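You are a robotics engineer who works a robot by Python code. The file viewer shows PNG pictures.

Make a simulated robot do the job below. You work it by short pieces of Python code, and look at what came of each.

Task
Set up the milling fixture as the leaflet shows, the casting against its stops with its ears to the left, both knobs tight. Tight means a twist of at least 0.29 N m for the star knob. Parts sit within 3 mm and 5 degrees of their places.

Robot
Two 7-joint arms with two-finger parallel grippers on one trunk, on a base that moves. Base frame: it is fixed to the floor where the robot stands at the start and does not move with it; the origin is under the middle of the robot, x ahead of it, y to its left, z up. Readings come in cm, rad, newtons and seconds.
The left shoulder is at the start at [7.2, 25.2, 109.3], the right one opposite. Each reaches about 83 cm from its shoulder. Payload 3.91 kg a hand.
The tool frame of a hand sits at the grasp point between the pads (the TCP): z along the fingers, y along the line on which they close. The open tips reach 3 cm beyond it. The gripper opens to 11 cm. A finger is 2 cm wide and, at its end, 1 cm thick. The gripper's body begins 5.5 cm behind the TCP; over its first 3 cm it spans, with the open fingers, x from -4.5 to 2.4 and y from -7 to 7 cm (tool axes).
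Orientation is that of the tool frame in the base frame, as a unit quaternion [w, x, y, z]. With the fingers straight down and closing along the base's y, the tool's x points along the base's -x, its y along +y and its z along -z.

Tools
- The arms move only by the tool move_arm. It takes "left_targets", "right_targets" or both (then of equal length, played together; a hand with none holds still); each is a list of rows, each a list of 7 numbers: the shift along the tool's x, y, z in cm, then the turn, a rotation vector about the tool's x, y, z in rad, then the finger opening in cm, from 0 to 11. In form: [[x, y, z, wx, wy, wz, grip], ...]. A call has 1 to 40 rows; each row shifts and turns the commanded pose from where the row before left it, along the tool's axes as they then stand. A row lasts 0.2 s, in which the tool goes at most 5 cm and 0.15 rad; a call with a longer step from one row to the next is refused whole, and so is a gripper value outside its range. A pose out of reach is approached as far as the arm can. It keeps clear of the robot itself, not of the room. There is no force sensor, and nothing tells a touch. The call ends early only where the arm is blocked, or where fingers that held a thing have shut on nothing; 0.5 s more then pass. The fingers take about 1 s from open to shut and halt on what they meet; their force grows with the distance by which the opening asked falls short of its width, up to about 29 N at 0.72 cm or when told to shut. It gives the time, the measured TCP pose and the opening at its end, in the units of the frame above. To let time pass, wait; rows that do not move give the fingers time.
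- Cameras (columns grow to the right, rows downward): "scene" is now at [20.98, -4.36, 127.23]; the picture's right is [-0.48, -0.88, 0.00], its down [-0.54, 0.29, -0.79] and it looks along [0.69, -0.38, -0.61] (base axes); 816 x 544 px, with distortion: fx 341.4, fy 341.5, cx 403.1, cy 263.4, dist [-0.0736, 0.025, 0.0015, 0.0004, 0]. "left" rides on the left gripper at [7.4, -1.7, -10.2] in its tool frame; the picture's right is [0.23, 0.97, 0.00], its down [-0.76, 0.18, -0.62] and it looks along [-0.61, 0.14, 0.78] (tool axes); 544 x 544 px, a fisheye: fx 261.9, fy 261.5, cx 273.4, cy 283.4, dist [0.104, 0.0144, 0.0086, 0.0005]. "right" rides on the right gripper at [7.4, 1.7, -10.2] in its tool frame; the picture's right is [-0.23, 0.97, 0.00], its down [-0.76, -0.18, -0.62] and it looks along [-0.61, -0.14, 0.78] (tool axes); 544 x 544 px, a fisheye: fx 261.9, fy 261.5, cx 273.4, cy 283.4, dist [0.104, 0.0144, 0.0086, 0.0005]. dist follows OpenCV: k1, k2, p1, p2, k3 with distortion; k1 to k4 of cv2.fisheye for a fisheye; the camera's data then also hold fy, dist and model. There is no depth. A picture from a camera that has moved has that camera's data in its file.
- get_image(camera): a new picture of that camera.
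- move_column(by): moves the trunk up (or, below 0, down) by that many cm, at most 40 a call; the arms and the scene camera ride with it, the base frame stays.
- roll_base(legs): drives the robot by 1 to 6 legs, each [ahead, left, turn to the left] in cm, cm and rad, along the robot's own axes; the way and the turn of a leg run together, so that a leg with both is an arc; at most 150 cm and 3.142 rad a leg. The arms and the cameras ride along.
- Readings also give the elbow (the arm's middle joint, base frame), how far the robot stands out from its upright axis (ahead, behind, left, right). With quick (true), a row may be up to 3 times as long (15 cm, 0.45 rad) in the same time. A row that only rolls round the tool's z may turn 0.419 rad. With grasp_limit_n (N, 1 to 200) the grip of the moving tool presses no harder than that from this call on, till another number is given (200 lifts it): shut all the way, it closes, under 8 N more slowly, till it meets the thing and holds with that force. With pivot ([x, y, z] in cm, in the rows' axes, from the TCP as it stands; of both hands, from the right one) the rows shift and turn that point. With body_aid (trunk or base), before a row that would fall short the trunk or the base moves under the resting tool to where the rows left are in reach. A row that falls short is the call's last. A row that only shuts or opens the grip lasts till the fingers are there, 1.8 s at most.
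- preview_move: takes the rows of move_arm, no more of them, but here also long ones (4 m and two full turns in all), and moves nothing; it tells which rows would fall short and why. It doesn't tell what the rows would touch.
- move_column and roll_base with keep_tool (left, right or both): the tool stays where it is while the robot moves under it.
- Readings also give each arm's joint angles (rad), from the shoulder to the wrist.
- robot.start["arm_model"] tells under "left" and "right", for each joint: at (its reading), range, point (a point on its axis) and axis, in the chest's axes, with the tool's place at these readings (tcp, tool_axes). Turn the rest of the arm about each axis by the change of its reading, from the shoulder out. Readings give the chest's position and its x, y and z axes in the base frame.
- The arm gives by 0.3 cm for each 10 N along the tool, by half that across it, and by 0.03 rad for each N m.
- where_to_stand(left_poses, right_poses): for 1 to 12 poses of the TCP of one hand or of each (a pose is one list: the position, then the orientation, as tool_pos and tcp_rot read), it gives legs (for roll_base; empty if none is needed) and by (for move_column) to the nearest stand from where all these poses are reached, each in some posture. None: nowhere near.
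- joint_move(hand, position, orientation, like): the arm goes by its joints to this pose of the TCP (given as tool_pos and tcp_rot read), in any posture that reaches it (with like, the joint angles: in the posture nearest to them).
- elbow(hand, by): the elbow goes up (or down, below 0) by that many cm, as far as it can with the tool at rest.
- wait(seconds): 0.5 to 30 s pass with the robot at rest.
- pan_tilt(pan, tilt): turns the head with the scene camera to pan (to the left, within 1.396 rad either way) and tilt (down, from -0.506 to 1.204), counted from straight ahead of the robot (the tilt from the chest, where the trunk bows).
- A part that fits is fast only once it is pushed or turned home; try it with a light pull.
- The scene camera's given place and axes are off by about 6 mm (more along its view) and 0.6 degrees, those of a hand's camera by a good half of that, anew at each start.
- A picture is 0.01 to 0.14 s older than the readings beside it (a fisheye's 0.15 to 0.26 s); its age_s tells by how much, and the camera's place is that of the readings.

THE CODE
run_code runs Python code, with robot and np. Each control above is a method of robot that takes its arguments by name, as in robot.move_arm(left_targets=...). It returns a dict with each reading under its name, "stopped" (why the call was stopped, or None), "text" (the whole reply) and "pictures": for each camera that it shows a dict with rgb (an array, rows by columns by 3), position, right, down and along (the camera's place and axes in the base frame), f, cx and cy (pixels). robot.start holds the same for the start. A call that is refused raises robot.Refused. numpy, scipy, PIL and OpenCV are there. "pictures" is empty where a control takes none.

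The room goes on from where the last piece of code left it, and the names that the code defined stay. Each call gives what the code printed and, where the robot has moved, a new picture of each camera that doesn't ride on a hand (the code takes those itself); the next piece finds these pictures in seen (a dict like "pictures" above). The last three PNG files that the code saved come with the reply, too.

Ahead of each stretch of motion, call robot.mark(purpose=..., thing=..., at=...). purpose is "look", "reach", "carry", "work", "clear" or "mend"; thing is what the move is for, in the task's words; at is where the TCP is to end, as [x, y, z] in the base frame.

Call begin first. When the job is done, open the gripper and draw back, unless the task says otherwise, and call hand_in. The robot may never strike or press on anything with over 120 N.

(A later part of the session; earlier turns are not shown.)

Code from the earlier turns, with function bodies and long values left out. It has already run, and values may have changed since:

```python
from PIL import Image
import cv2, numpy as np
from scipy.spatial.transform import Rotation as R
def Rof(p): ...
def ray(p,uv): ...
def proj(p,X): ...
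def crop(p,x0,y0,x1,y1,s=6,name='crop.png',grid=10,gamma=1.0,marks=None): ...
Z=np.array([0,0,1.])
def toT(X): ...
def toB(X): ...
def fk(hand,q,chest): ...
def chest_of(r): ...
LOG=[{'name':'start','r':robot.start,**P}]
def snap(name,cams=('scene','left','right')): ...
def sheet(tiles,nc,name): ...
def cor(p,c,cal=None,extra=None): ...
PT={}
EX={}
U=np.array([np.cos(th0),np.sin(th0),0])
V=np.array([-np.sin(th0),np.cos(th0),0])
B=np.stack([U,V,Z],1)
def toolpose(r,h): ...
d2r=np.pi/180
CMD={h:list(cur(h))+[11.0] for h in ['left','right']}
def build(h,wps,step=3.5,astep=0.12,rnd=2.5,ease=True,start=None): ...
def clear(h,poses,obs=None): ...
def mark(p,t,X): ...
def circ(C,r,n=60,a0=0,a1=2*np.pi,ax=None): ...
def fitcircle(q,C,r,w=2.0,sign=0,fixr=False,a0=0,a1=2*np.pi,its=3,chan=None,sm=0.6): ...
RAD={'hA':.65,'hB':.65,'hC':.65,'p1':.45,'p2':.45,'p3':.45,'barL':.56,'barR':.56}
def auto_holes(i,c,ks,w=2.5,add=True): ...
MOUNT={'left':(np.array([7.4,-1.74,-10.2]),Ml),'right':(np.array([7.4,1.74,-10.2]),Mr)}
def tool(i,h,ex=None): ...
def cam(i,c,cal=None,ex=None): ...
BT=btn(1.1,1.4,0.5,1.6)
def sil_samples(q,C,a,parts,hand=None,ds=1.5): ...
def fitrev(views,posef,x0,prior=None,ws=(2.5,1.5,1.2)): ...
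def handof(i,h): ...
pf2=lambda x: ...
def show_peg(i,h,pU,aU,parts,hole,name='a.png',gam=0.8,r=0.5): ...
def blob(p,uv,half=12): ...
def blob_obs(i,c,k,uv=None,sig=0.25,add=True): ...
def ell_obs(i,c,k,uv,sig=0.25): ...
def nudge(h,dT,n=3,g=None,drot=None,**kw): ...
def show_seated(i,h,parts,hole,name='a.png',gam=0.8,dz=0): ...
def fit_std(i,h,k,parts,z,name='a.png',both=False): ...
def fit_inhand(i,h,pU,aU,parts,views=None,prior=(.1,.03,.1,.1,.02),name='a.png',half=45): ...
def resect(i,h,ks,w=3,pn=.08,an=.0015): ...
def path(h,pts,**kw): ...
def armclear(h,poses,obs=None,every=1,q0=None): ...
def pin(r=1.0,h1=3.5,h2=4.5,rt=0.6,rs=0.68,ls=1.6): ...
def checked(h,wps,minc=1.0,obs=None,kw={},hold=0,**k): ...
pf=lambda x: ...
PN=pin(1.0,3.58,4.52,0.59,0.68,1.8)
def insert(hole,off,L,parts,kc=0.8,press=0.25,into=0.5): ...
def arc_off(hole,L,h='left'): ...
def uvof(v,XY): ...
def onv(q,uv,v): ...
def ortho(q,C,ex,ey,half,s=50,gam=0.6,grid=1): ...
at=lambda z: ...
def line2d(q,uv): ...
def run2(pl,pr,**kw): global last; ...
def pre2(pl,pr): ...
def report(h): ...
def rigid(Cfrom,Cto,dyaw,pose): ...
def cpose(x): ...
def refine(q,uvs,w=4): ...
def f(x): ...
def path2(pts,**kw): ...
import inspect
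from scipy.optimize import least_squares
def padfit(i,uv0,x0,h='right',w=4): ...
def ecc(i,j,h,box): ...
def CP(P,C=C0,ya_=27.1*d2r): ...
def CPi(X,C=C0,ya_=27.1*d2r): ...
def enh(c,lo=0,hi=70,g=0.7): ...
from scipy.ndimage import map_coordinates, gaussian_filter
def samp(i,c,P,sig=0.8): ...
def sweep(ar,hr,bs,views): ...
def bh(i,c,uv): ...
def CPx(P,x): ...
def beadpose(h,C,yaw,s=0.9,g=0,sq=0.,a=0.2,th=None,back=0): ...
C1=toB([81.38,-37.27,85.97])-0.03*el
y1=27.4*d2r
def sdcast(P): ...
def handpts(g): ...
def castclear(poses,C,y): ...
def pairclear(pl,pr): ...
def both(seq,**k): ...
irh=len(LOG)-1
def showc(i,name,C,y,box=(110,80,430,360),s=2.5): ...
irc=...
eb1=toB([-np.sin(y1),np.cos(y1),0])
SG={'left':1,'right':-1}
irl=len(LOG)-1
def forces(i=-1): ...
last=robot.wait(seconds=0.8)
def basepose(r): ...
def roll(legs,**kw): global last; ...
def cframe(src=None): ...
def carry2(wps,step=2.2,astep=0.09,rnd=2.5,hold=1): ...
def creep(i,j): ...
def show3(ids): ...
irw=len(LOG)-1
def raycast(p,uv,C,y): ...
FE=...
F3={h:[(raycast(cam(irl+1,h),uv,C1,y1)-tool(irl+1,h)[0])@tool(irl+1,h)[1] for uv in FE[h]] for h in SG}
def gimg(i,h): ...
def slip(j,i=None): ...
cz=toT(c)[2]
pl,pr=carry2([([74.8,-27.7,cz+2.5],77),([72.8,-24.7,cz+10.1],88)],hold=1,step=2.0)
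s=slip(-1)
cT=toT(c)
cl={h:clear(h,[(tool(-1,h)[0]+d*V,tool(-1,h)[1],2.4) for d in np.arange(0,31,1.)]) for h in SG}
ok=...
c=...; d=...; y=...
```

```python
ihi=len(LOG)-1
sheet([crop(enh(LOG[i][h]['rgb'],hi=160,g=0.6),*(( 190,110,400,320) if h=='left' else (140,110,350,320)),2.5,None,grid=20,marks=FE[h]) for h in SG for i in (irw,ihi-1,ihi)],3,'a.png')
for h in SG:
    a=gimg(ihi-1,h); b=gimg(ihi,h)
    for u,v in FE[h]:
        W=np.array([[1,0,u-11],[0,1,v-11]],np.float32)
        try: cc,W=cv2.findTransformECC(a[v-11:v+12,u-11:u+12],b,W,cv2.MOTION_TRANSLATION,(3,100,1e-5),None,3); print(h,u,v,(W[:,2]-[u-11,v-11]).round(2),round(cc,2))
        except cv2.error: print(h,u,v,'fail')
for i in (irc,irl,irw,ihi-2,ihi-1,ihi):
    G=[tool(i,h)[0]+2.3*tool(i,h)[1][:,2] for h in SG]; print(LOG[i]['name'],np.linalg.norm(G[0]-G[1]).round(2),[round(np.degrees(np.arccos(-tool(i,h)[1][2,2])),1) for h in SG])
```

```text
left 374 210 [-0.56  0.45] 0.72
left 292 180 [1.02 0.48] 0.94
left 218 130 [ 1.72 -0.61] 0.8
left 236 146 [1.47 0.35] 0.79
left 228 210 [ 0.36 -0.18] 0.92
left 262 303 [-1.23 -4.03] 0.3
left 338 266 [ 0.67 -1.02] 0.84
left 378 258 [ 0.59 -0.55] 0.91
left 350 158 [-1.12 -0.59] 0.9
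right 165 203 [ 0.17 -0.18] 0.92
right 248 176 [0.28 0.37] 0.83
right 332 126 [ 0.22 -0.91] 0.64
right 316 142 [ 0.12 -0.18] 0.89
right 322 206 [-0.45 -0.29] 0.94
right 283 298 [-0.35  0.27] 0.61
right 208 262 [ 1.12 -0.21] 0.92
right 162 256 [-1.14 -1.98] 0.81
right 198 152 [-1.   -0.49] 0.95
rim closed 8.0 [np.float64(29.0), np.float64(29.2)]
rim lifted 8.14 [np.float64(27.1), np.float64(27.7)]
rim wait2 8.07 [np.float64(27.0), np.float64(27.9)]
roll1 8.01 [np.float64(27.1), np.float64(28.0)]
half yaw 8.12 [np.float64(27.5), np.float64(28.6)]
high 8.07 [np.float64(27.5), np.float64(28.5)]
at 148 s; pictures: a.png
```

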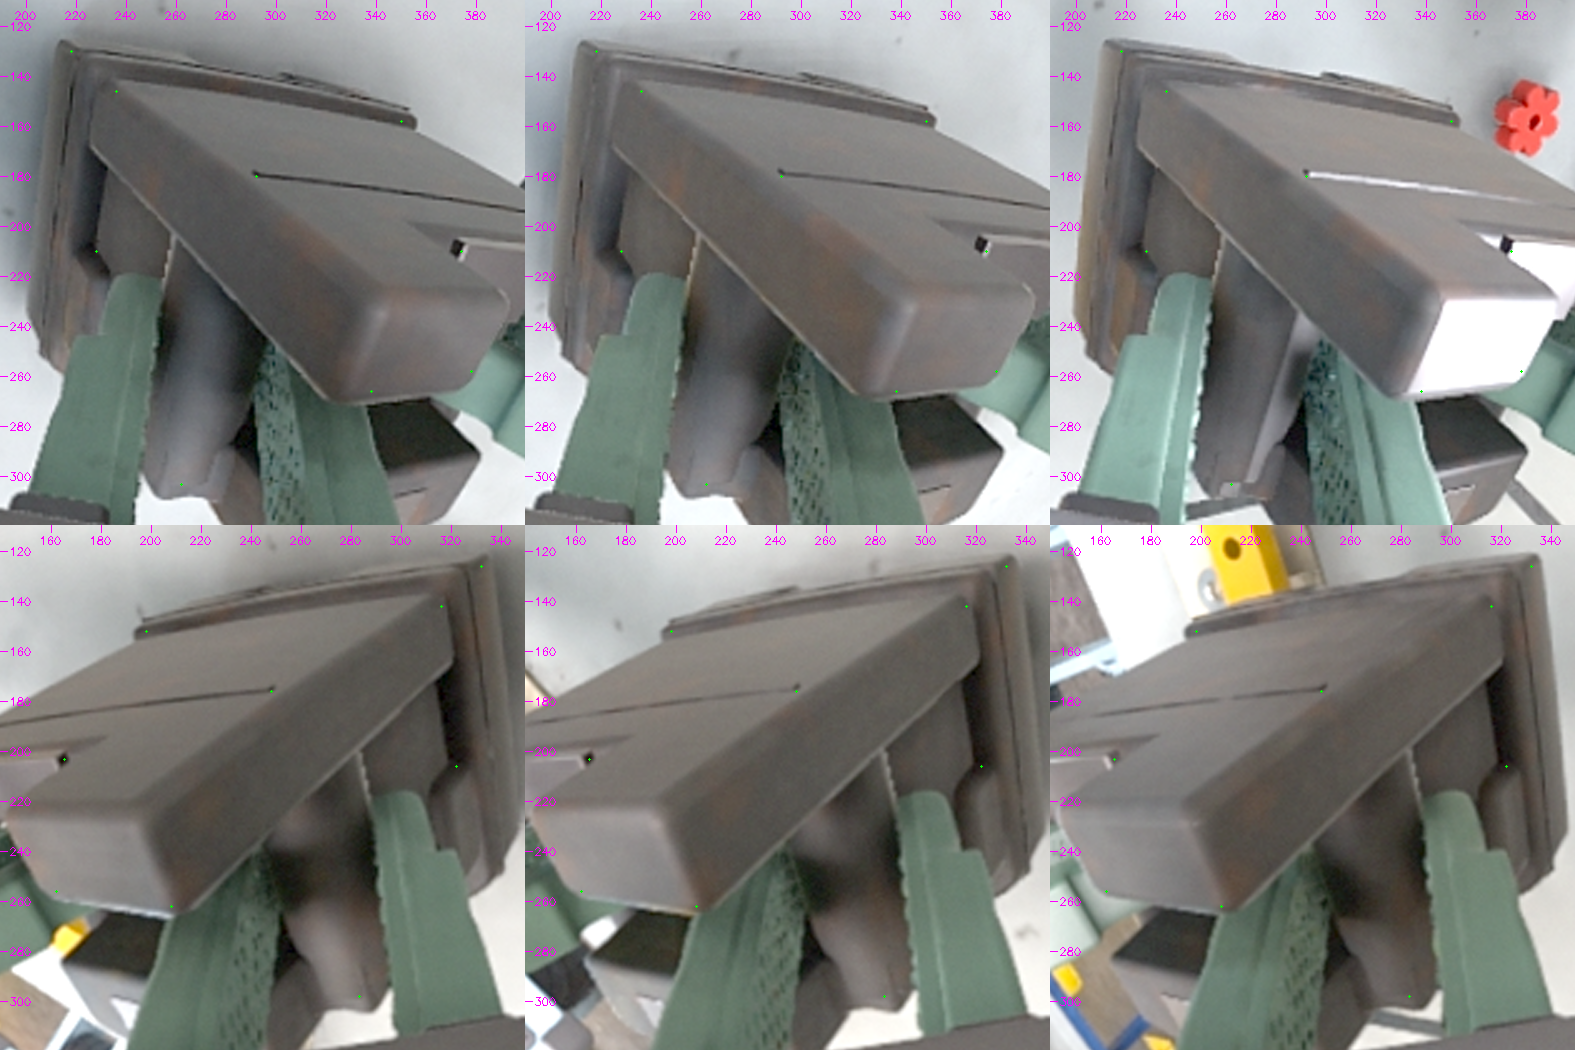

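```python
hd=basepose(last)[2]+0.653; d=R.from_euler('z',-hd).apply([73.9-cT[0],5.7-cT[1],0]); print(d)
roll([[float(d[0]),float(d[1]),0]]); snap('rolled'); iro=len(LOG)-1; forces(); slip(-1)
c,y=cframe(-1); print(toT(c),y/d2r)
FP=np.array([[*PT[k][:2],z] for k,z in [('hA',93.9),('hB',93.9),('hC',93.9),('p1',90.8),('p2',90.8),('p3',90.8),('sL',107.04),('sR',107.04)]])
sheet([crop(LOG[-1][h],0,0,544,400,1.5,None,grid=50,gamma=0.7,marks=proj(cam(-1,h),FP)) for h in SG],2,'b.png')
def showg(ids): sheet([crop(enh(LOG[i][h]['rgb'],hi=160,g=0.6),*(( 190,110,400,320) if h=='left' else (140,110,350,320)),2.5,None,grid=20,marks=FE[h]) for h in SG for i in ids],len(ids),'a.png')
showg([ihi,-1])
```

```text
[ 0.301 30.351  0.   ]
left t 151.0 tcp(T) [ 68.525   5.897 109.02 ] err [-0.71   0.059 -1.175] rot err mrad [  9.6  44.6 -10.9] gap 2.38 stopped None q [2.197, 0.019, -1.634, 1.878, 1.367, -1.562, 0.26]
right t 151.0 tcp(T) [ 78.899   5.486 109.08 ] err [ 0.938 -0.083 -1.115] rot err mrad [ -3.4 -26.4  -6. ] gap 2.43 stopped None q [2.11, 0.209, -1.758, 1.08, -0.941, 1.852, -0.648]
base T [28.409 13.9    0.   ] -0.010000000000000009
left defl(tool) [ 0.03 -1.2   0.69] F(T) [-60.   5. -57.] rot(tool) [46.  3. 14.] gap 2.38
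right defl(tool) [-0.07  1.31  0.55] F(T) [ 68.  -7. -58.] rot(tool) [-26.   1.   6.] gap 2.43
left slip at grip (tool) [-0.041  0.024  0.179] rot mrad [25. -9.  8.] n 8 rms 1.08
right slip at grip (tool) [ 0.02   0.014 -0.039] rot mrad [1. 2. 3.] n 6 rms 0.52
[ 73.667   5.689 109.057] 87.51248332716135
at 151 s; pictures: scene, b.png, a.png
```

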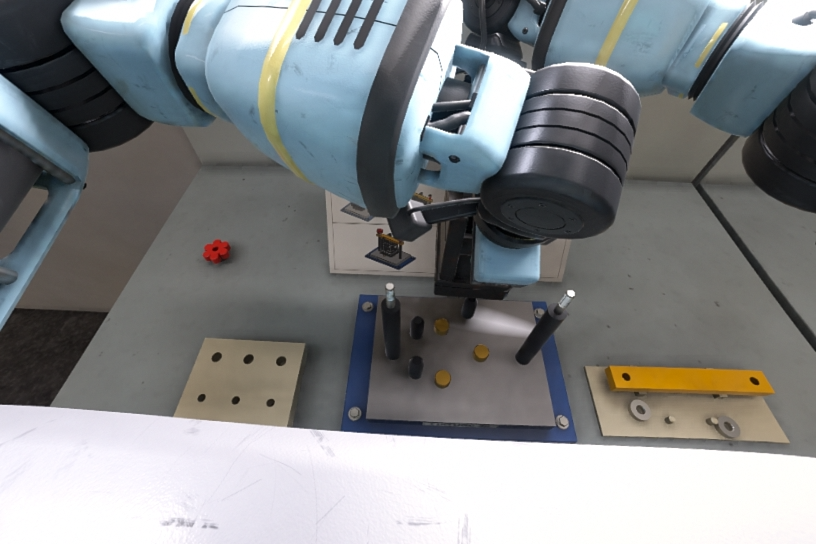

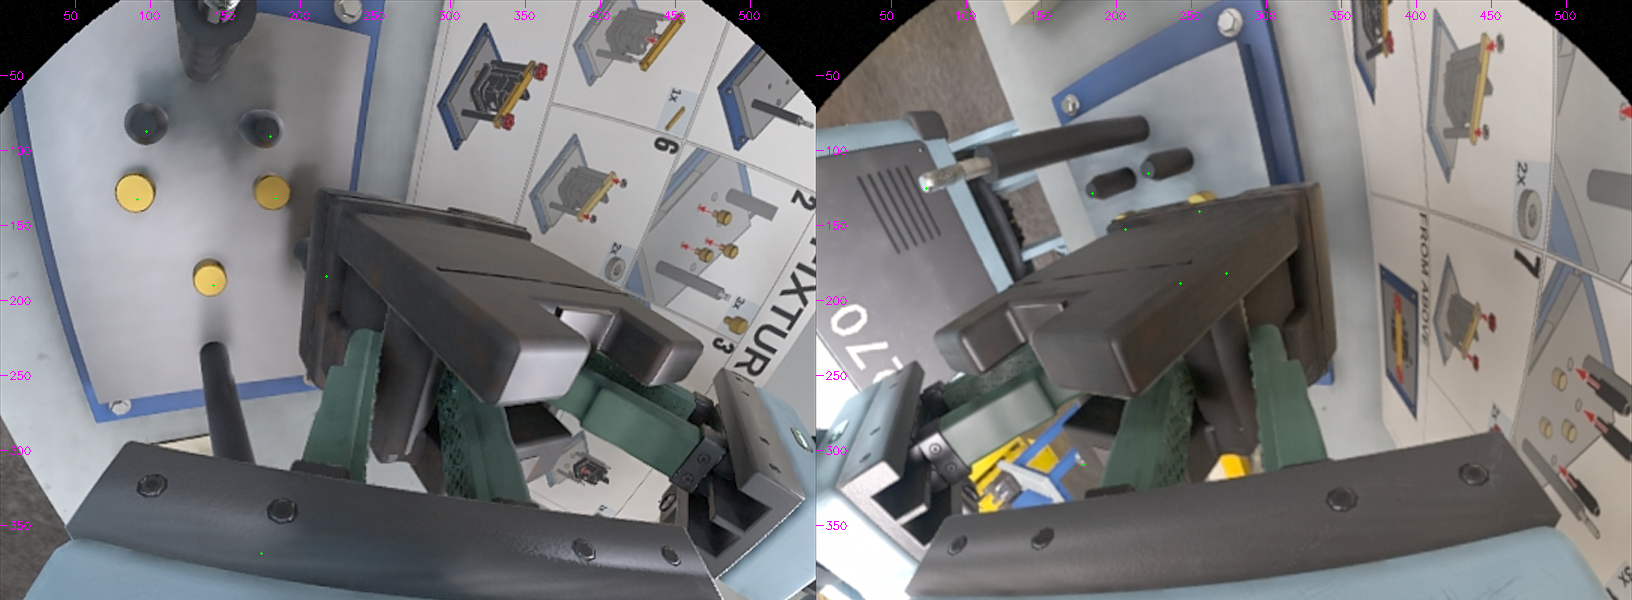

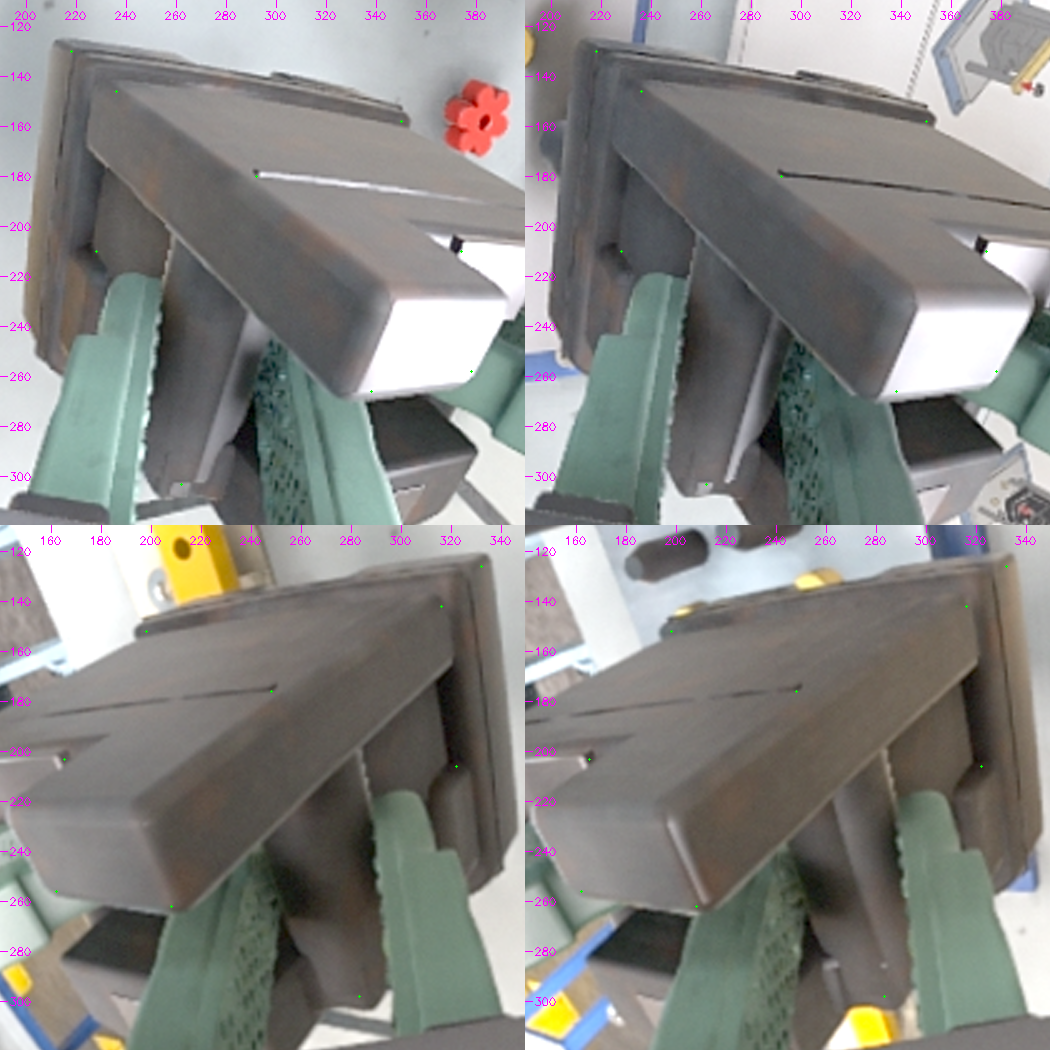

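```python
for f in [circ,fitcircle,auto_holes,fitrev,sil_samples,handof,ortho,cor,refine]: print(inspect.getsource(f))
print({k:toT(v).round(2) for k,v in PT.items()})
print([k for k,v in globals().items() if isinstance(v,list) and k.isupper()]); print(PN)
```

```text
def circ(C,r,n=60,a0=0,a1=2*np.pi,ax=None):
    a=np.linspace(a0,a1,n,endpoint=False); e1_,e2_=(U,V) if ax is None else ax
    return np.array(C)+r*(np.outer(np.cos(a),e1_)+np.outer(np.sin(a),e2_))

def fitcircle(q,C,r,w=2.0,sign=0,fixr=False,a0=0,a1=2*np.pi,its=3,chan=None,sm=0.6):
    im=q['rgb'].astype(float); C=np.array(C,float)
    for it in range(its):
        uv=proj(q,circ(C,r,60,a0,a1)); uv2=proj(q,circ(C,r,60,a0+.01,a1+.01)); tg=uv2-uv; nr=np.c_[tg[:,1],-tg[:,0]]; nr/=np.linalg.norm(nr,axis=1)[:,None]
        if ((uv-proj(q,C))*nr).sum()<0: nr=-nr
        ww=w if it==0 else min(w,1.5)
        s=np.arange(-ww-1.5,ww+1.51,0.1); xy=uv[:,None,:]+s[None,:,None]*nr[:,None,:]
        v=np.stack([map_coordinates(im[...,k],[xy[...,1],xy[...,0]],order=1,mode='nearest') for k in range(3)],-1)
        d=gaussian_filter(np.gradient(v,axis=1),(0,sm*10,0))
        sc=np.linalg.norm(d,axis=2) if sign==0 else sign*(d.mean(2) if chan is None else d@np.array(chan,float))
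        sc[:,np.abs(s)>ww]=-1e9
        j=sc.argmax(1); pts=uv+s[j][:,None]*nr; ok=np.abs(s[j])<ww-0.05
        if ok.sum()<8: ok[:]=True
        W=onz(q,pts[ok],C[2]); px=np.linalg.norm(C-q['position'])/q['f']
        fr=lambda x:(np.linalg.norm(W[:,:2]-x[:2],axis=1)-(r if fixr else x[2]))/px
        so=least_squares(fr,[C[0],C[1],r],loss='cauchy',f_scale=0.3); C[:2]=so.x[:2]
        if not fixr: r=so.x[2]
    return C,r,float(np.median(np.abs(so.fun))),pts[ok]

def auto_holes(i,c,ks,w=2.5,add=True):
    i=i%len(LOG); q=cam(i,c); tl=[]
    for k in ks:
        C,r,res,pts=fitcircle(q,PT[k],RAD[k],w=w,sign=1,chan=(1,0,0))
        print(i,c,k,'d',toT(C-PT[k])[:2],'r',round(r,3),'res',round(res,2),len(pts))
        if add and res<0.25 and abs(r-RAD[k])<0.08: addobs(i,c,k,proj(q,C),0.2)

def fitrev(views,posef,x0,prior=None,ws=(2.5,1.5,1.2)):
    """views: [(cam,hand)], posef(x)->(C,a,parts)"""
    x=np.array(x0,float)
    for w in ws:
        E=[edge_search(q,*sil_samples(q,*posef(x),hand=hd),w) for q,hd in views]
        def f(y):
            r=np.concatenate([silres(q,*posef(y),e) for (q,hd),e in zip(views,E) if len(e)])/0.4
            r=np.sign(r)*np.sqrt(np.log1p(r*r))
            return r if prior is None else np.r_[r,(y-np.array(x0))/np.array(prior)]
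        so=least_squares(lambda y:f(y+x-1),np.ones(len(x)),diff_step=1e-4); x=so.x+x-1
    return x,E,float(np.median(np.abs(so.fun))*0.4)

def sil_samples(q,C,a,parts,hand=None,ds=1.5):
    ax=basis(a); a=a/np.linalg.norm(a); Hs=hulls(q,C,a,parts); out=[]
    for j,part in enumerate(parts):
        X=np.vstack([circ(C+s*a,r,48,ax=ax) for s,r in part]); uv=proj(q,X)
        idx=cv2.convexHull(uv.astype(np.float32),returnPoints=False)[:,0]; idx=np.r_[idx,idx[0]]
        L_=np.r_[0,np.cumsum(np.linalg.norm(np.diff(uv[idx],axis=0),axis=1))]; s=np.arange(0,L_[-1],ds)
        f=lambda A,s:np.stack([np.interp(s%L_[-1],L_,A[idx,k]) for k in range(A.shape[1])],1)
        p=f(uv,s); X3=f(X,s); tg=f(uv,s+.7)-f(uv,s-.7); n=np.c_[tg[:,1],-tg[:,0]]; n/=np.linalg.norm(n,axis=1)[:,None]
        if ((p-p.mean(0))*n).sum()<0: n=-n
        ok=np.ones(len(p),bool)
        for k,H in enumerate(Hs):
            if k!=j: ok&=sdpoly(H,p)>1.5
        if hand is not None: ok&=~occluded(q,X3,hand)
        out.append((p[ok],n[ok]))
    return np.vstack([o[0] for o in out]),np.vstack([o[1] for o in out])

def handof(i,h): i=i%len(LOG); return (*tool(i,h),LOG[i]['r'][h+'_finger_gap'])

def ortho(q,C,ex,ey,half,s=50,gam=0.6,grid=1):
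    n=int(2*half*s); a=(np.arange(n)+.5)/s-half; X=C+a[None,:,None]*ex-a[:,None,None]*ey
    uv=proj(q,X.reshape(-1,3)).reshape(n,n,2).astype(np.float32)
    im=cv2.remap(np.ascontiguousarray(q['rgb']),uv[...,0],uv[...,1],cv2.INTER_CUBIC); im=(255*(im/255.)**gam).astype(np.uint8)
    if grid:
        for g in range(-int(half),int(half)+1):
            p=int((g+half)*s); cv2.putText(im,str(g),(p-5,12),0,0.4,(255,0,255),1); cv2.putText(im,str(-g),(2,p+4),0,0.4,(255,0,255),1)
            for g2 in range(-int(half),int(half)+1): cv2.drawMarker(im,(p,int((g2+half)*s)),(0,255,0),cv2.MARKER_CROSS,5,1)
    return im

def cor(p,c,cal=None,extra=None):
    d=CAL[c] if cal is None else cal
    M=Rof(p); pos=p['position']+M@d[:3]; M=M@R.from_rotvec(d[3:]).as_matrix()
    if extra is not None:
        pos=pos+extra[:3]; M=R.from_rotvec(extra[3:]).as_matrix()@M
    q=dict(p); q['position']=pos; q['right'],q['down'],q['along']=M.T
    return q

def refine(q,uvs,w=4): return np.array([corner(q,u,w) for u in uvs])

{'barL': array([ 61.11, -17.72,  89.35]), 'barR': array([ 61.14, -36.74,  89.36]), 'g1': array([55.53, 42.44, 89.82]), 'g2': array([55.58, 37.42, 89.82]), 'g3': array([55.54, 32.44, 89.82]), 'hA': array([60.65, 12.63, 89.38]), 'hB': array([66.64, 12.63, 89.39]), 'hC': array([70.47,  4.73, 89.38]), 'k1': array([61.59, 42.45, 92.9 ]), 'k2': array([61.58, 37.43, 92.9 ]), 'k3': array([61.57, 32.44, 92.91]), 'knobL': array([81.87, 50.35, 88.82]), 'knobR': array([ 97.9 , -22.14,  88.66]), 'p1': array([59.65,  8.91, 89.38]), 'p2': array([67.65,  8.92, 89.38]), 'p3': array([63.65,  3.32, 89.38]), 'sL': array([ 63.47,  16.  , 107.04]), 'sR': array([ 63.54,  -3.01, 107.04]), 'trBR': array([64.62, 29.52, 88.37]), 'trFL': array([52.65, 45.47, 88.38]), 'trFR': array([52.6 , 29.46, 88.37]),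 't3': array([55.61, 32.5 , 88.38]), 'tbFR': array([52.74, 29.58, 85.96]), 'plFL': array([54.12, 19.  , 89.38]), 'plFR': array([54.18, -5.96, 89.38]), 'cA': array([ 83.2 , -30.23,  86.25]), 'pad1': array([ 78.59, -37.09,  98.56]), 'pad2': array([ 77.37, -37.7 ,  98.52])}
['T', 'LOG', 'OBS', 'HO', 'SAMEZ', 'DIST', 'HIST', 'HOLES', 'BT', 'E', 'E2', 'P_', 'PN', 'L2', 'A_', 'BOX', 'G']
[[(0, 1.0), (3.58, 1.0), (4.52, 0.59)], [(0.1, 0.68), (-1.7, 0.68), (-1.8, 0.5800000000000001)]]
at 151 s; pictures: none, as the robot has not moved
```

```python
print(BT,RAD)
def btn(i,c,k,off=(0,0),w=3,r=1.02):
    q=cam(i,c); C=np.r_[PT[k][:2],90.79]; C2,r,res,pts=fitcircle(q,C+toB([*off,0]),r,w=w,sign=-1,chan=(1,0.5,-1)); print(i,c,k,toT(C2-C)[:2].round(2),round(r,2),round(res,2)); return C2
for i in (58,irw,ihi,iro):
    for k in ('p1','p2','p3'): btn(i,'scene',k)
    auto_holes(i,'scene',['barL','barR'],add=False,w=3)
for k in ('p1','p2','p3'): btn(iro,'left',k,(-0.1,0.35))
for h,ks in (('left',['hA','hB']),('right',['hA','hB'])):
    for k in ks:
        x,E,res=fitrev([(cam(iro,h),None)],lambda x:(PT[k]+toB([x[0],x[1],0]),Z,PN[:1]),[-0.1,0.3],ws=(4,2,1.2)); print(h,k,x.round(2),round(res,2))
for i in (irw,ihi,iro):
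    for h in SG:
        e=LOG[i]; t,M=toolpose(e['r'],h); X_,M_,_=fk(h,e['r'][h+'_joint angles'],chest_of(e['r'])); M2=Rof(e[h])@MOUNT[h][1].T; print(i,h,toT(X_-t).round(2),toT(e[h]['position']-M2@MOUNT[h][0]-t).round(2))
```

```text
[[(0, 1.1), (1.2999999999999998, 1.1), (1.4, 1.0)], [(0.1, 0.5), (-1.5, 0.5), (-1.6, 0.4)]] {'hA': 0.69, 'hB': 0.69, 'hC': 0.69, 'p1': 0.5, 'p2': 0.5, 'p3': 0.5, 'barL': 0.56, 'barR': 0.56, 't3': 0.56}
58 scene p1 [-0.05 -0.02] 1.02 0.11
58 scene p2 [-0.07 -0.07] 1.02 0.1
58 scene p3 [-0.06 -0.03] 1.0 0.09
58 scene barL d [-0.01   0.032] r 0.569 res 0.01 60
58 scene barR d [-0.024  0.052] r 0.57 res 0.0 60
65 scene p1 [-0.06 -0.  ] 1.01 0.11
65 scene p2 [-0.06 -0.09] 1.04 0.11
65 scene p3 [-0.05 -0.03] 0.99 0.09
65 scene barL d [-0.007  0.034] r 0.565 res 0.0 60
65 scene barR d [-0.033  0.05 ] r 0.571 res 0.09 60
68 scene p1 [-0.07 -0.07] 1.08 0.22
68 scene p2 [-0.05 -0.03] 1.01 0.11
68 scene p3 [-0.05 -0.01] 1.0 0.19
68 scene barL d [-0.025  0.034] r 0.567 res 0.0 60
68 scene barR d [-0.024  0.044] r 0.574 res 0.01 60
69 scene p1 [-0.08  0.05] 1.02 0.2
69 scene p2 [-0.13  0.04] 1.07 0.22
69 scene p3 [-0.06  0.01] 1.0 0.18
69 scene barL d [-0.015  0.012] r 0.566 res 0.07 60
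69 scene barR d [-0.013 -0.002] r 0.572 res 0.02 60
69 left p1 [-0.11  0.29] 1.0 0.08
69 left p2 [-0.13  0.28] 1.01 0.28
69 left p3 [-0.13  0.3 ] 1.0 0.08
left hA [-0.08  0.28] 0.13
left hB [-0.13  0.3 ] 0.18
right hA [-0.05  0.19] 0.28
right hB [-0.06  0.2 ] 0.31
65 left [ 0.13 -0.01  0.01] [-0.08 -0.13 -0.04]
65 right [0.11 0.   0.08] [-0.14 -0.07  0.1 ]
68 left [-0.05  0.01 -0.07] [-0.01 -0.06 -0.16]
68 right [0.05 0.05 0.07] [-0.02 -0.09  0.15]
69 left [-0.09  0.03 -0.08] [-0.02  0.02  0.11]
69 right [-0.1  -0.07 -0.03] [-0.06  0.    0.04]
at 151 s; pictures: none, as the robot has not moved
```

```python
def cgoal(u,v,zb,i=-1):
    """commanded mid point that brings the casting centre to u,v and its bottom to zb"""
    return np.array([u,v+0.2,zb+11.35])+toT(cframe()[0]-cframe(i)[0])
print(toT(cframe()[0]-cframe(-1)[0]),cframe()[1]/d2r)
pl,pr=carry2([(cgoal(65.5,5.75,96.6),90),(cgoal(62.85,5.75,95.2),90.2),(cgoal(62.85,5.8,92.0),90.2,0.6)],hold=2,step=2.0,rnd=1.2)
for h,p in zip(SG,(pl,pr)): print(clear(h,p),*armclear(h,p))
assert pre2(pl,pr)
run2(pl,pr); snap('cast hover'); ich=len(LOG)-1; forces(); c,y=cframe(-1); print(toT(c)-[0,0.2,11.35],y/d2r)
showg([iro,-1])
sheet([crop(LOG[-1][h],*((150,60,390,280) if h=='left' else (160,60,400,280)),3.3,None,grid=20,gamma=0.55,marks=proj(cam(-1,h),FP)) for h in SG],2,'b.png')
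crop(LOG[-1]['scene'],350,250,600,450,5,'c.png',gamma=0.6,grid=20);
```

```text
[-0.069  0.015  1.138] 88.22918311805238
{'sL': (8.0, 11, 'fin'), 'sR': (7.06, 9, 'fin'), 'leaf': (16.06, 0, 'fin')} {'sL': (11.7, 9), 'sR': (15.7, 0), 'leaf': (25.1, 9)} [ 2.183 -0.128 -1.685  2.118  1.32  -1.638  0.694]
{'sL': (7.89, 9, 'fin'), 'sR': (6.78, 11, 'bump'), 'leaf': (6.98, 0, 'body')} {'sL': (15.6, 9), 'sR': (11.3, 9), 'leaf': (9.7, 0)} [ 2.086  0.394 -1.773  1.671 -0.93   1.604 -0.364]
12 every row is in reach
left t 153.5 tcp(T) [ 57.871   6.082 103.75 ] err [-0.545  0.083 -0.738] rot err mrad [ 8.4 45.2 -9.2] gap 2.38 stopped None q [2.161, -0.122, -1.688, 2.121, 1.337, -1.623, 0.681]
right t 153.5 tcp(T) [ 68.071   5.865 103.65 ] err [ 0.925 -0.165 -0.838] rot err mrad [ -0.5 -30.2  -6.8] gap 2.42 stopped None q [2.079, 0.389, -1.78, 1.655, -0.967, 1.59, -0.372]
left defl(tool) [-0.01 -0.86  0.43] F(T) [-44.   0. -39.] rot(tool) [45.  3. 13.] gap 2.38
right defl(tool) [-0.18  1.14  0.19] F(T) [ 64. -12. -41.] rot(tool) [-32.   3.   7.] gap 2.42
[62.957  5.725 92.397] 89.14290911283896
at 154 s; pictures: scene, a.png, b.png, c.png
```

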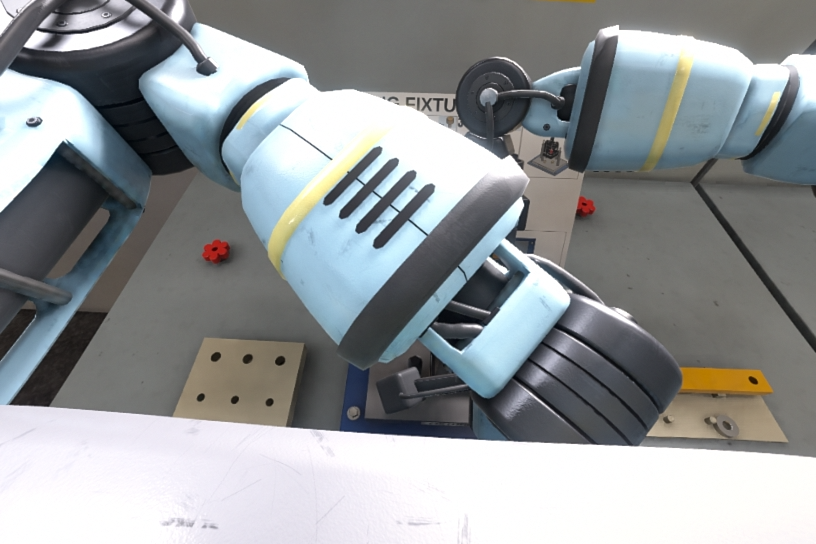

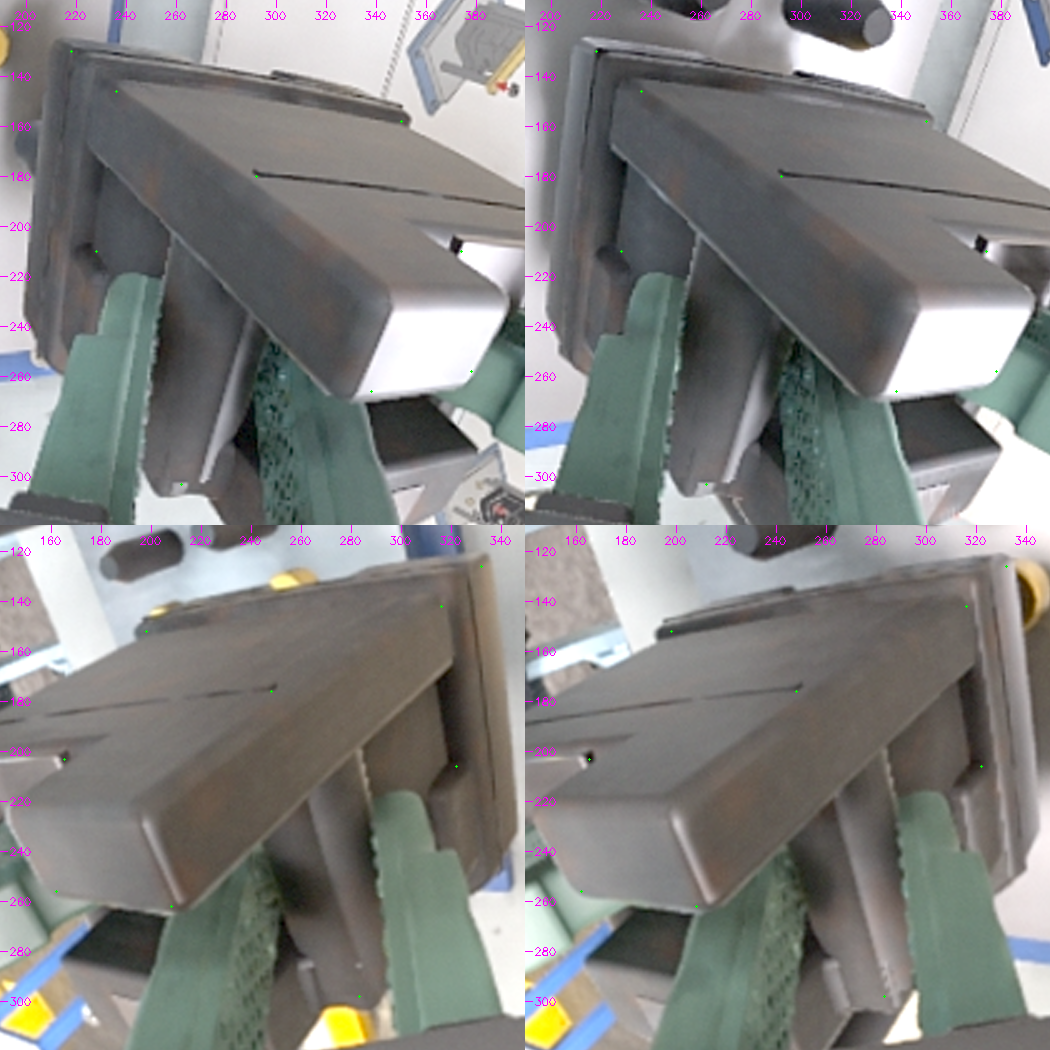

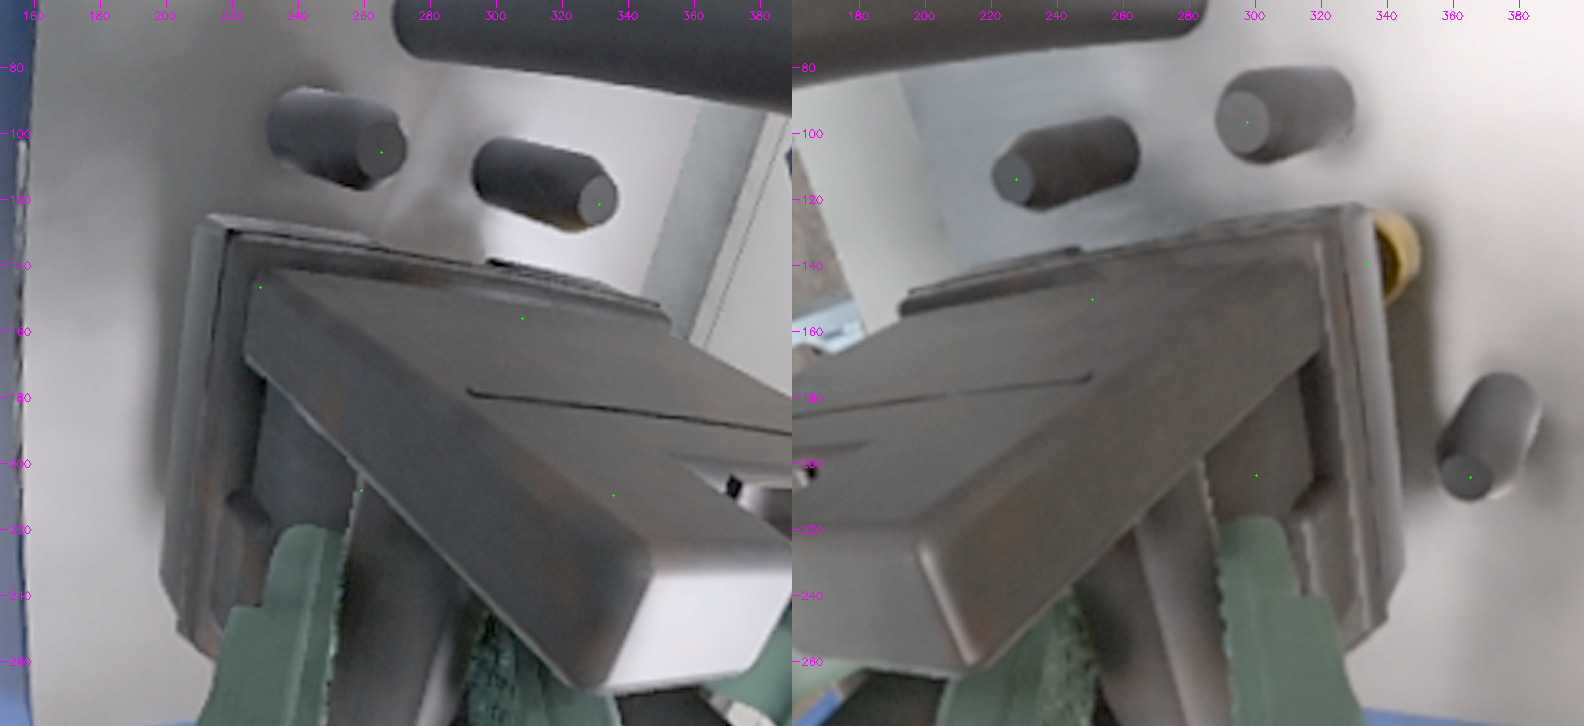

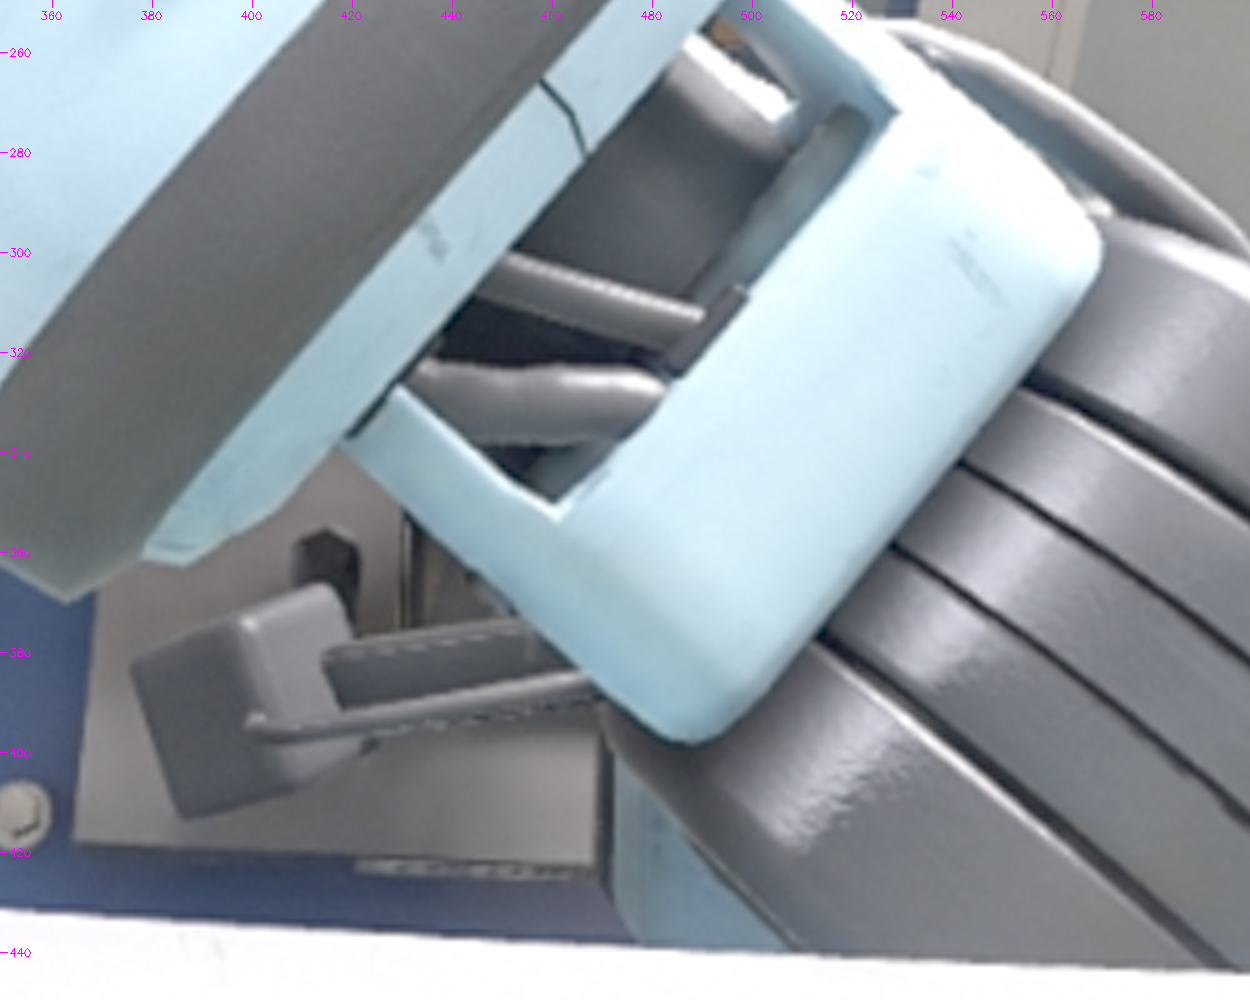

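```python
def pinfix(i,h,ks):
    i=i%len(LOG); EX[(i,h)]=np.zeros(6); D=[]
    for k in ks:
        x,E,res=fitrev([(cam(i,h),None)],lambda x:(PT[k]+toB([x[0],x[1],0]),Z,PN[:1]),[0,0.],ws=(3,2,1.2)); D.append(x)
    print(h,'pins seen at',np.round(D,2).tolist()); EX[(i,h)]=np.r_[-toB([*np.mean(D,0),0]),0,0,0]
pinfix(ich,'left',['hA','hB']); pinfix(ich,'right',['hA','hB','hC'])
s=slip(ich)
def castpose(j,s):
    out=[]
    for h in SG:
        t0,M0=tool(irl+1,h); t,M=tool(j,h); g=np.array([0,0,2.3]); Rs=R.from_rotvec(s[h][3:]).as_matrix()
        Rc=B@R.from_euler('z',y1).as_matrix(); c=M0.T@(C1-t0); c=Rs@(c-g)+g+s[h][:3]; Rw=M@Rs@M0.T@Rc; cw=t+M@c
        print(h,'bottom',toT(cw).round(2),'up',toT(Rw[:,2]).round(3),'yaw',np.degrees(np.arctan2(*toT(Rw[:,0])[1::-1])).round(1)); out.append((cw,Rw))
    return out
cp_=castpose(ich,s)
sheet([ortho(cam(ich,h),toB([63.6,8,93.2]),U,V,8,s=48,gam=0.5) for h in SG],2,'a.png')
ea1=toB([np.cos(y1),np.sin(y1),0])
sheet([ortho(cam(irh,h),C1+0.8*Z,-eb1,ea1,8,s=48,gam=0.5) for h in SG],2,'b.png')
```

```text
left pins seen at [[0.03, 0.07], [0.02, 0.07]]
right pins seen at [[-0.14, 0.01], [-0.11, 0.01], [-0.04, -0.04]]
left slip at grip (tool) [-0.044  0.082  0.35 ] rot mrad [ 45.   6. -14.] n 6 rms 1.42
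right slip at grip (tool) [ 0.015 -0.003  0.052] rot mrad [ 8. -2.  1.] n 5 rms 0.39
left bottom [62.67  5.69 92.04] up [ 0.037 -0.007  0.999] yaw 90.9
right bottom [62.75  5.72 92.37] up [ 0.016 -0.006  1.   ] yaw 90.2
at 154 s; pictures: a.png, b.png
```

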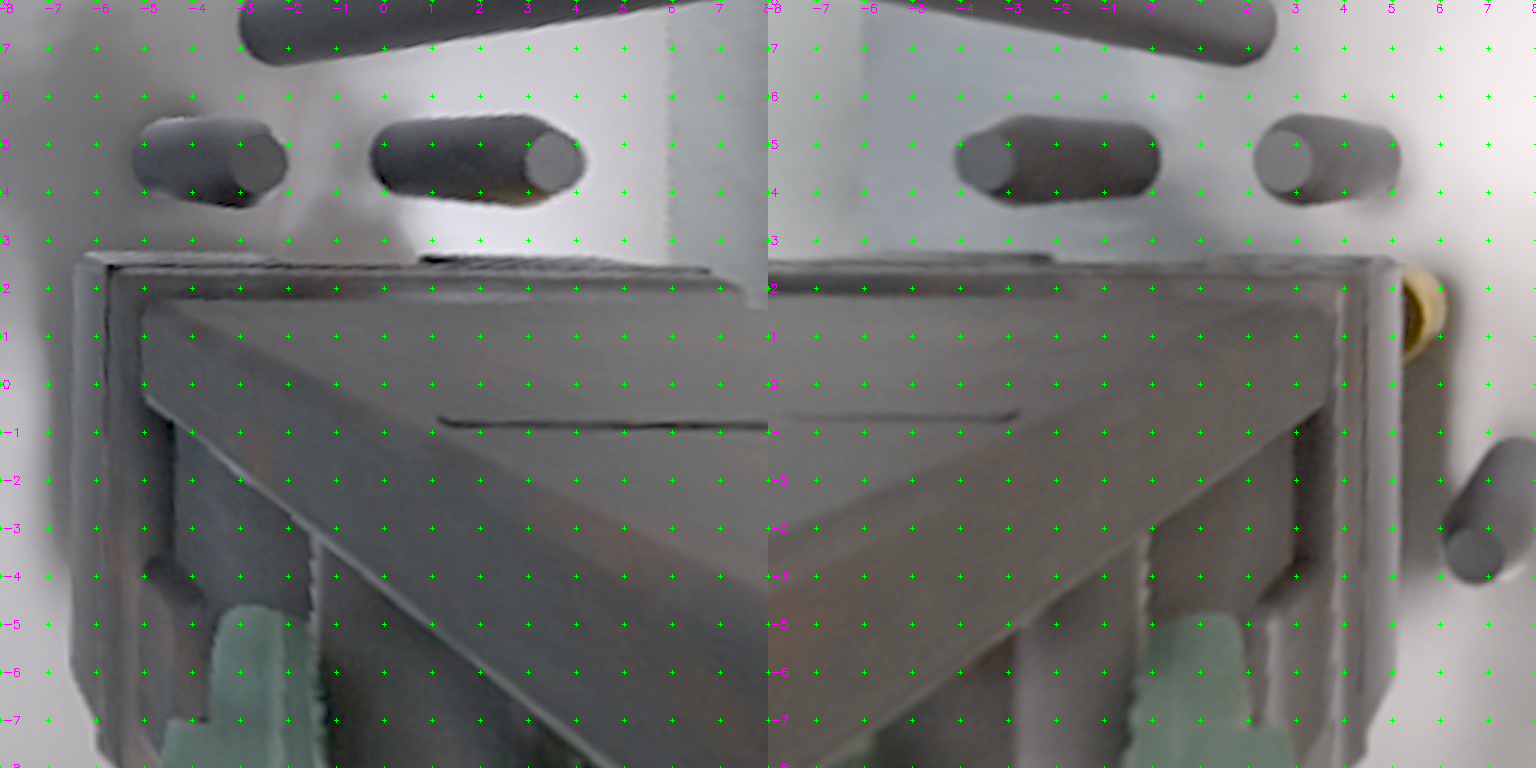

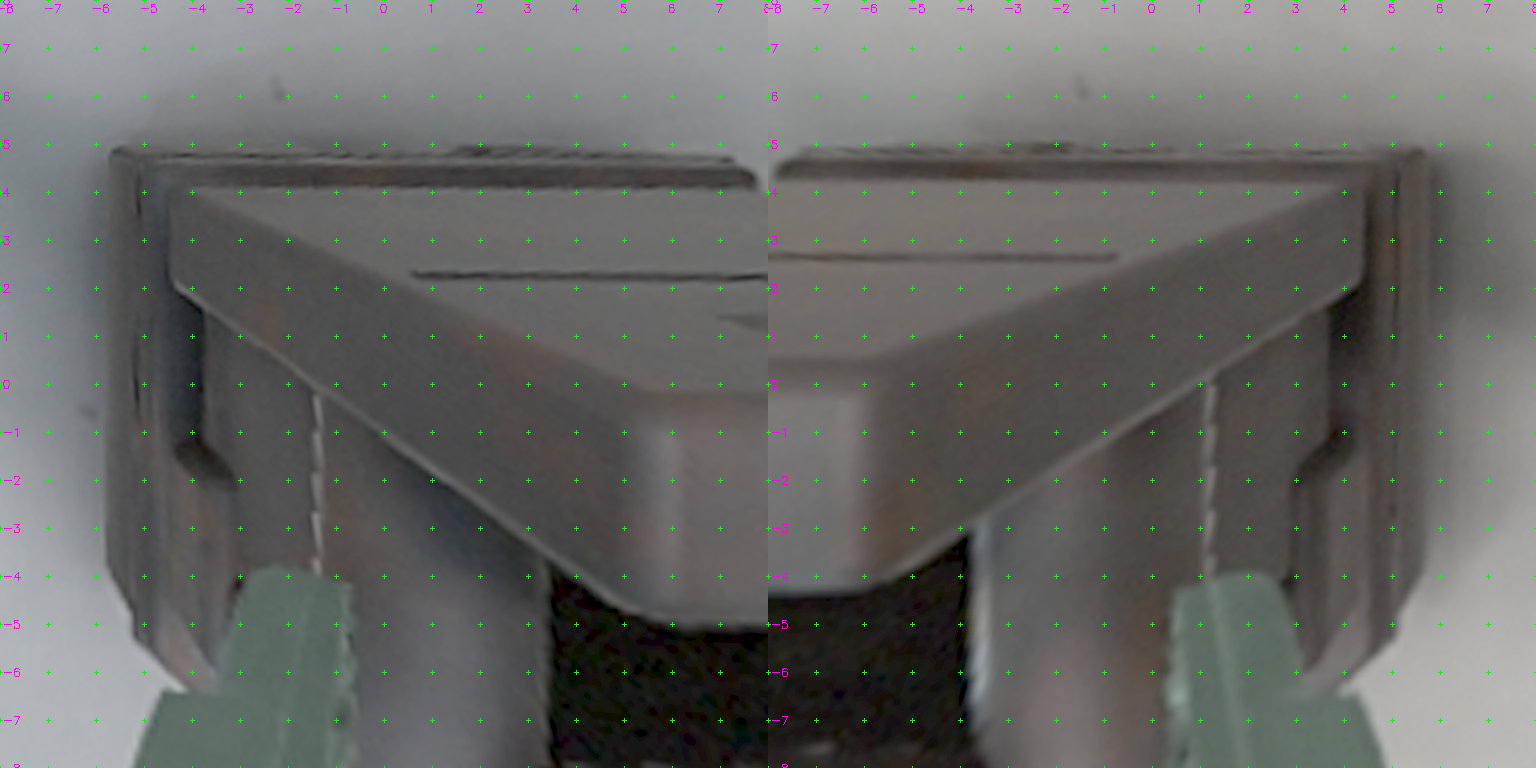

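```python
def steps2(pts):
    c,y=cframe(); return [[rigid(c,c+toB(p[:3]),p[3]*d2r,CMD[h]) for p in pts] for h in SG]
pl,pr=steps2([(0.1,0.12,-0.4,0.2),(0.28,0.33,-1.0,0.5),(0.48,0.58,-1.4,0.6),(0.7,0.83,-1.58,0.6),(0.88,1.02,-1.68,0.6),(1.0,1.15,-1.78,0.6),(1.03,1.17,-2.0,0.6),(1.03,1.17,-2.25,0.6),(1.03,1.17,-2.25,0.6),(1.03,1.17,-2.25,0.6)])
mark('carry','casting onto the rest buttons and against its stops',pl[-1][0])
run2(pl,pr); snap('cast set'); ics2=len(LOG)-1; forces(); c,y=cframe(-1); print(toT(c)-[0,0.2,11.35],y/d2r)
def topfix(i,h,ks):
    i=i%len(LOG); EX[(i,h)]=np.zeros(6); D=[]
    for k in ks:
        C=np.r_[PT[k][:2],93.9]; C2,r,res,pts=fitcircle(cam(i,h),C,0.59,w=3,sign=0,fixr=True); D.append(toT(C2-C)[:2])
    print(h,'pin tops seen at',np.round(D,2).tolist()); EX[(i,h)]=np.r_[-toB([*np.median(D,0),0]),0,0,0]
pinfix(-1,'left',['hA','hB']); pinfix(-1,'right',['hA','hB','hC'])
sheet([ortho(cam(-1,h),toB([63.6,8,91.6]),U,V,8,s=48,gam=0.5) for h in SG],2,'c.png')
showg([ich,-1])
sheet([crop(LOG[-1][h],*((190,90,390,260) if h=='left' else (180,90,380,260)),4,None,grid=20,gamma=0.5) for h in SG],2,'b.png')
```

```text
left t 155.6 tcp(T) [ 58.604   6.819 102.08 ] err [-0.843 -0.305 -0.158] rot err mrad [ 1.1 37.8 -6.8] gap 2.38 stopped None q [2.129, -0.093, -1.735, 2.136, 1.281, -1.602, 0.695]
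right t 155.6 tcp(T) [ 68.922   6.893 102.2  ] err [ 0.746 -0.353 -0.038] rot err mrad [ -8.9 -28.5  -1.1] gap 2.42 stopped None q [2.042, 0.335, -1.791, 1.585, -0.991, 1.595, -0.403]
left defl(tool) [-0.32 -0.89 -0.26] F(T) [-56. -22. -20.] rot(tool) [38. -3.  5.] gap 2.38
right defl(tool) [-0.37  0.58 -0.22] F(T) [ 38. -24. -12.] rot(tool) [-30.  -9.   6.] gap 2.42
[63.667  6.64  90.758] -269.48218897138776
left pins seen at [[-0.03, -0.01], [-0.05, -0.01]]
right pins seen at [[-0.14, -0.02], [-0.13, -0.02], [-0.07, -0.01]]
at 156 s; pictures: scene, c.png, a.png, b.png
```

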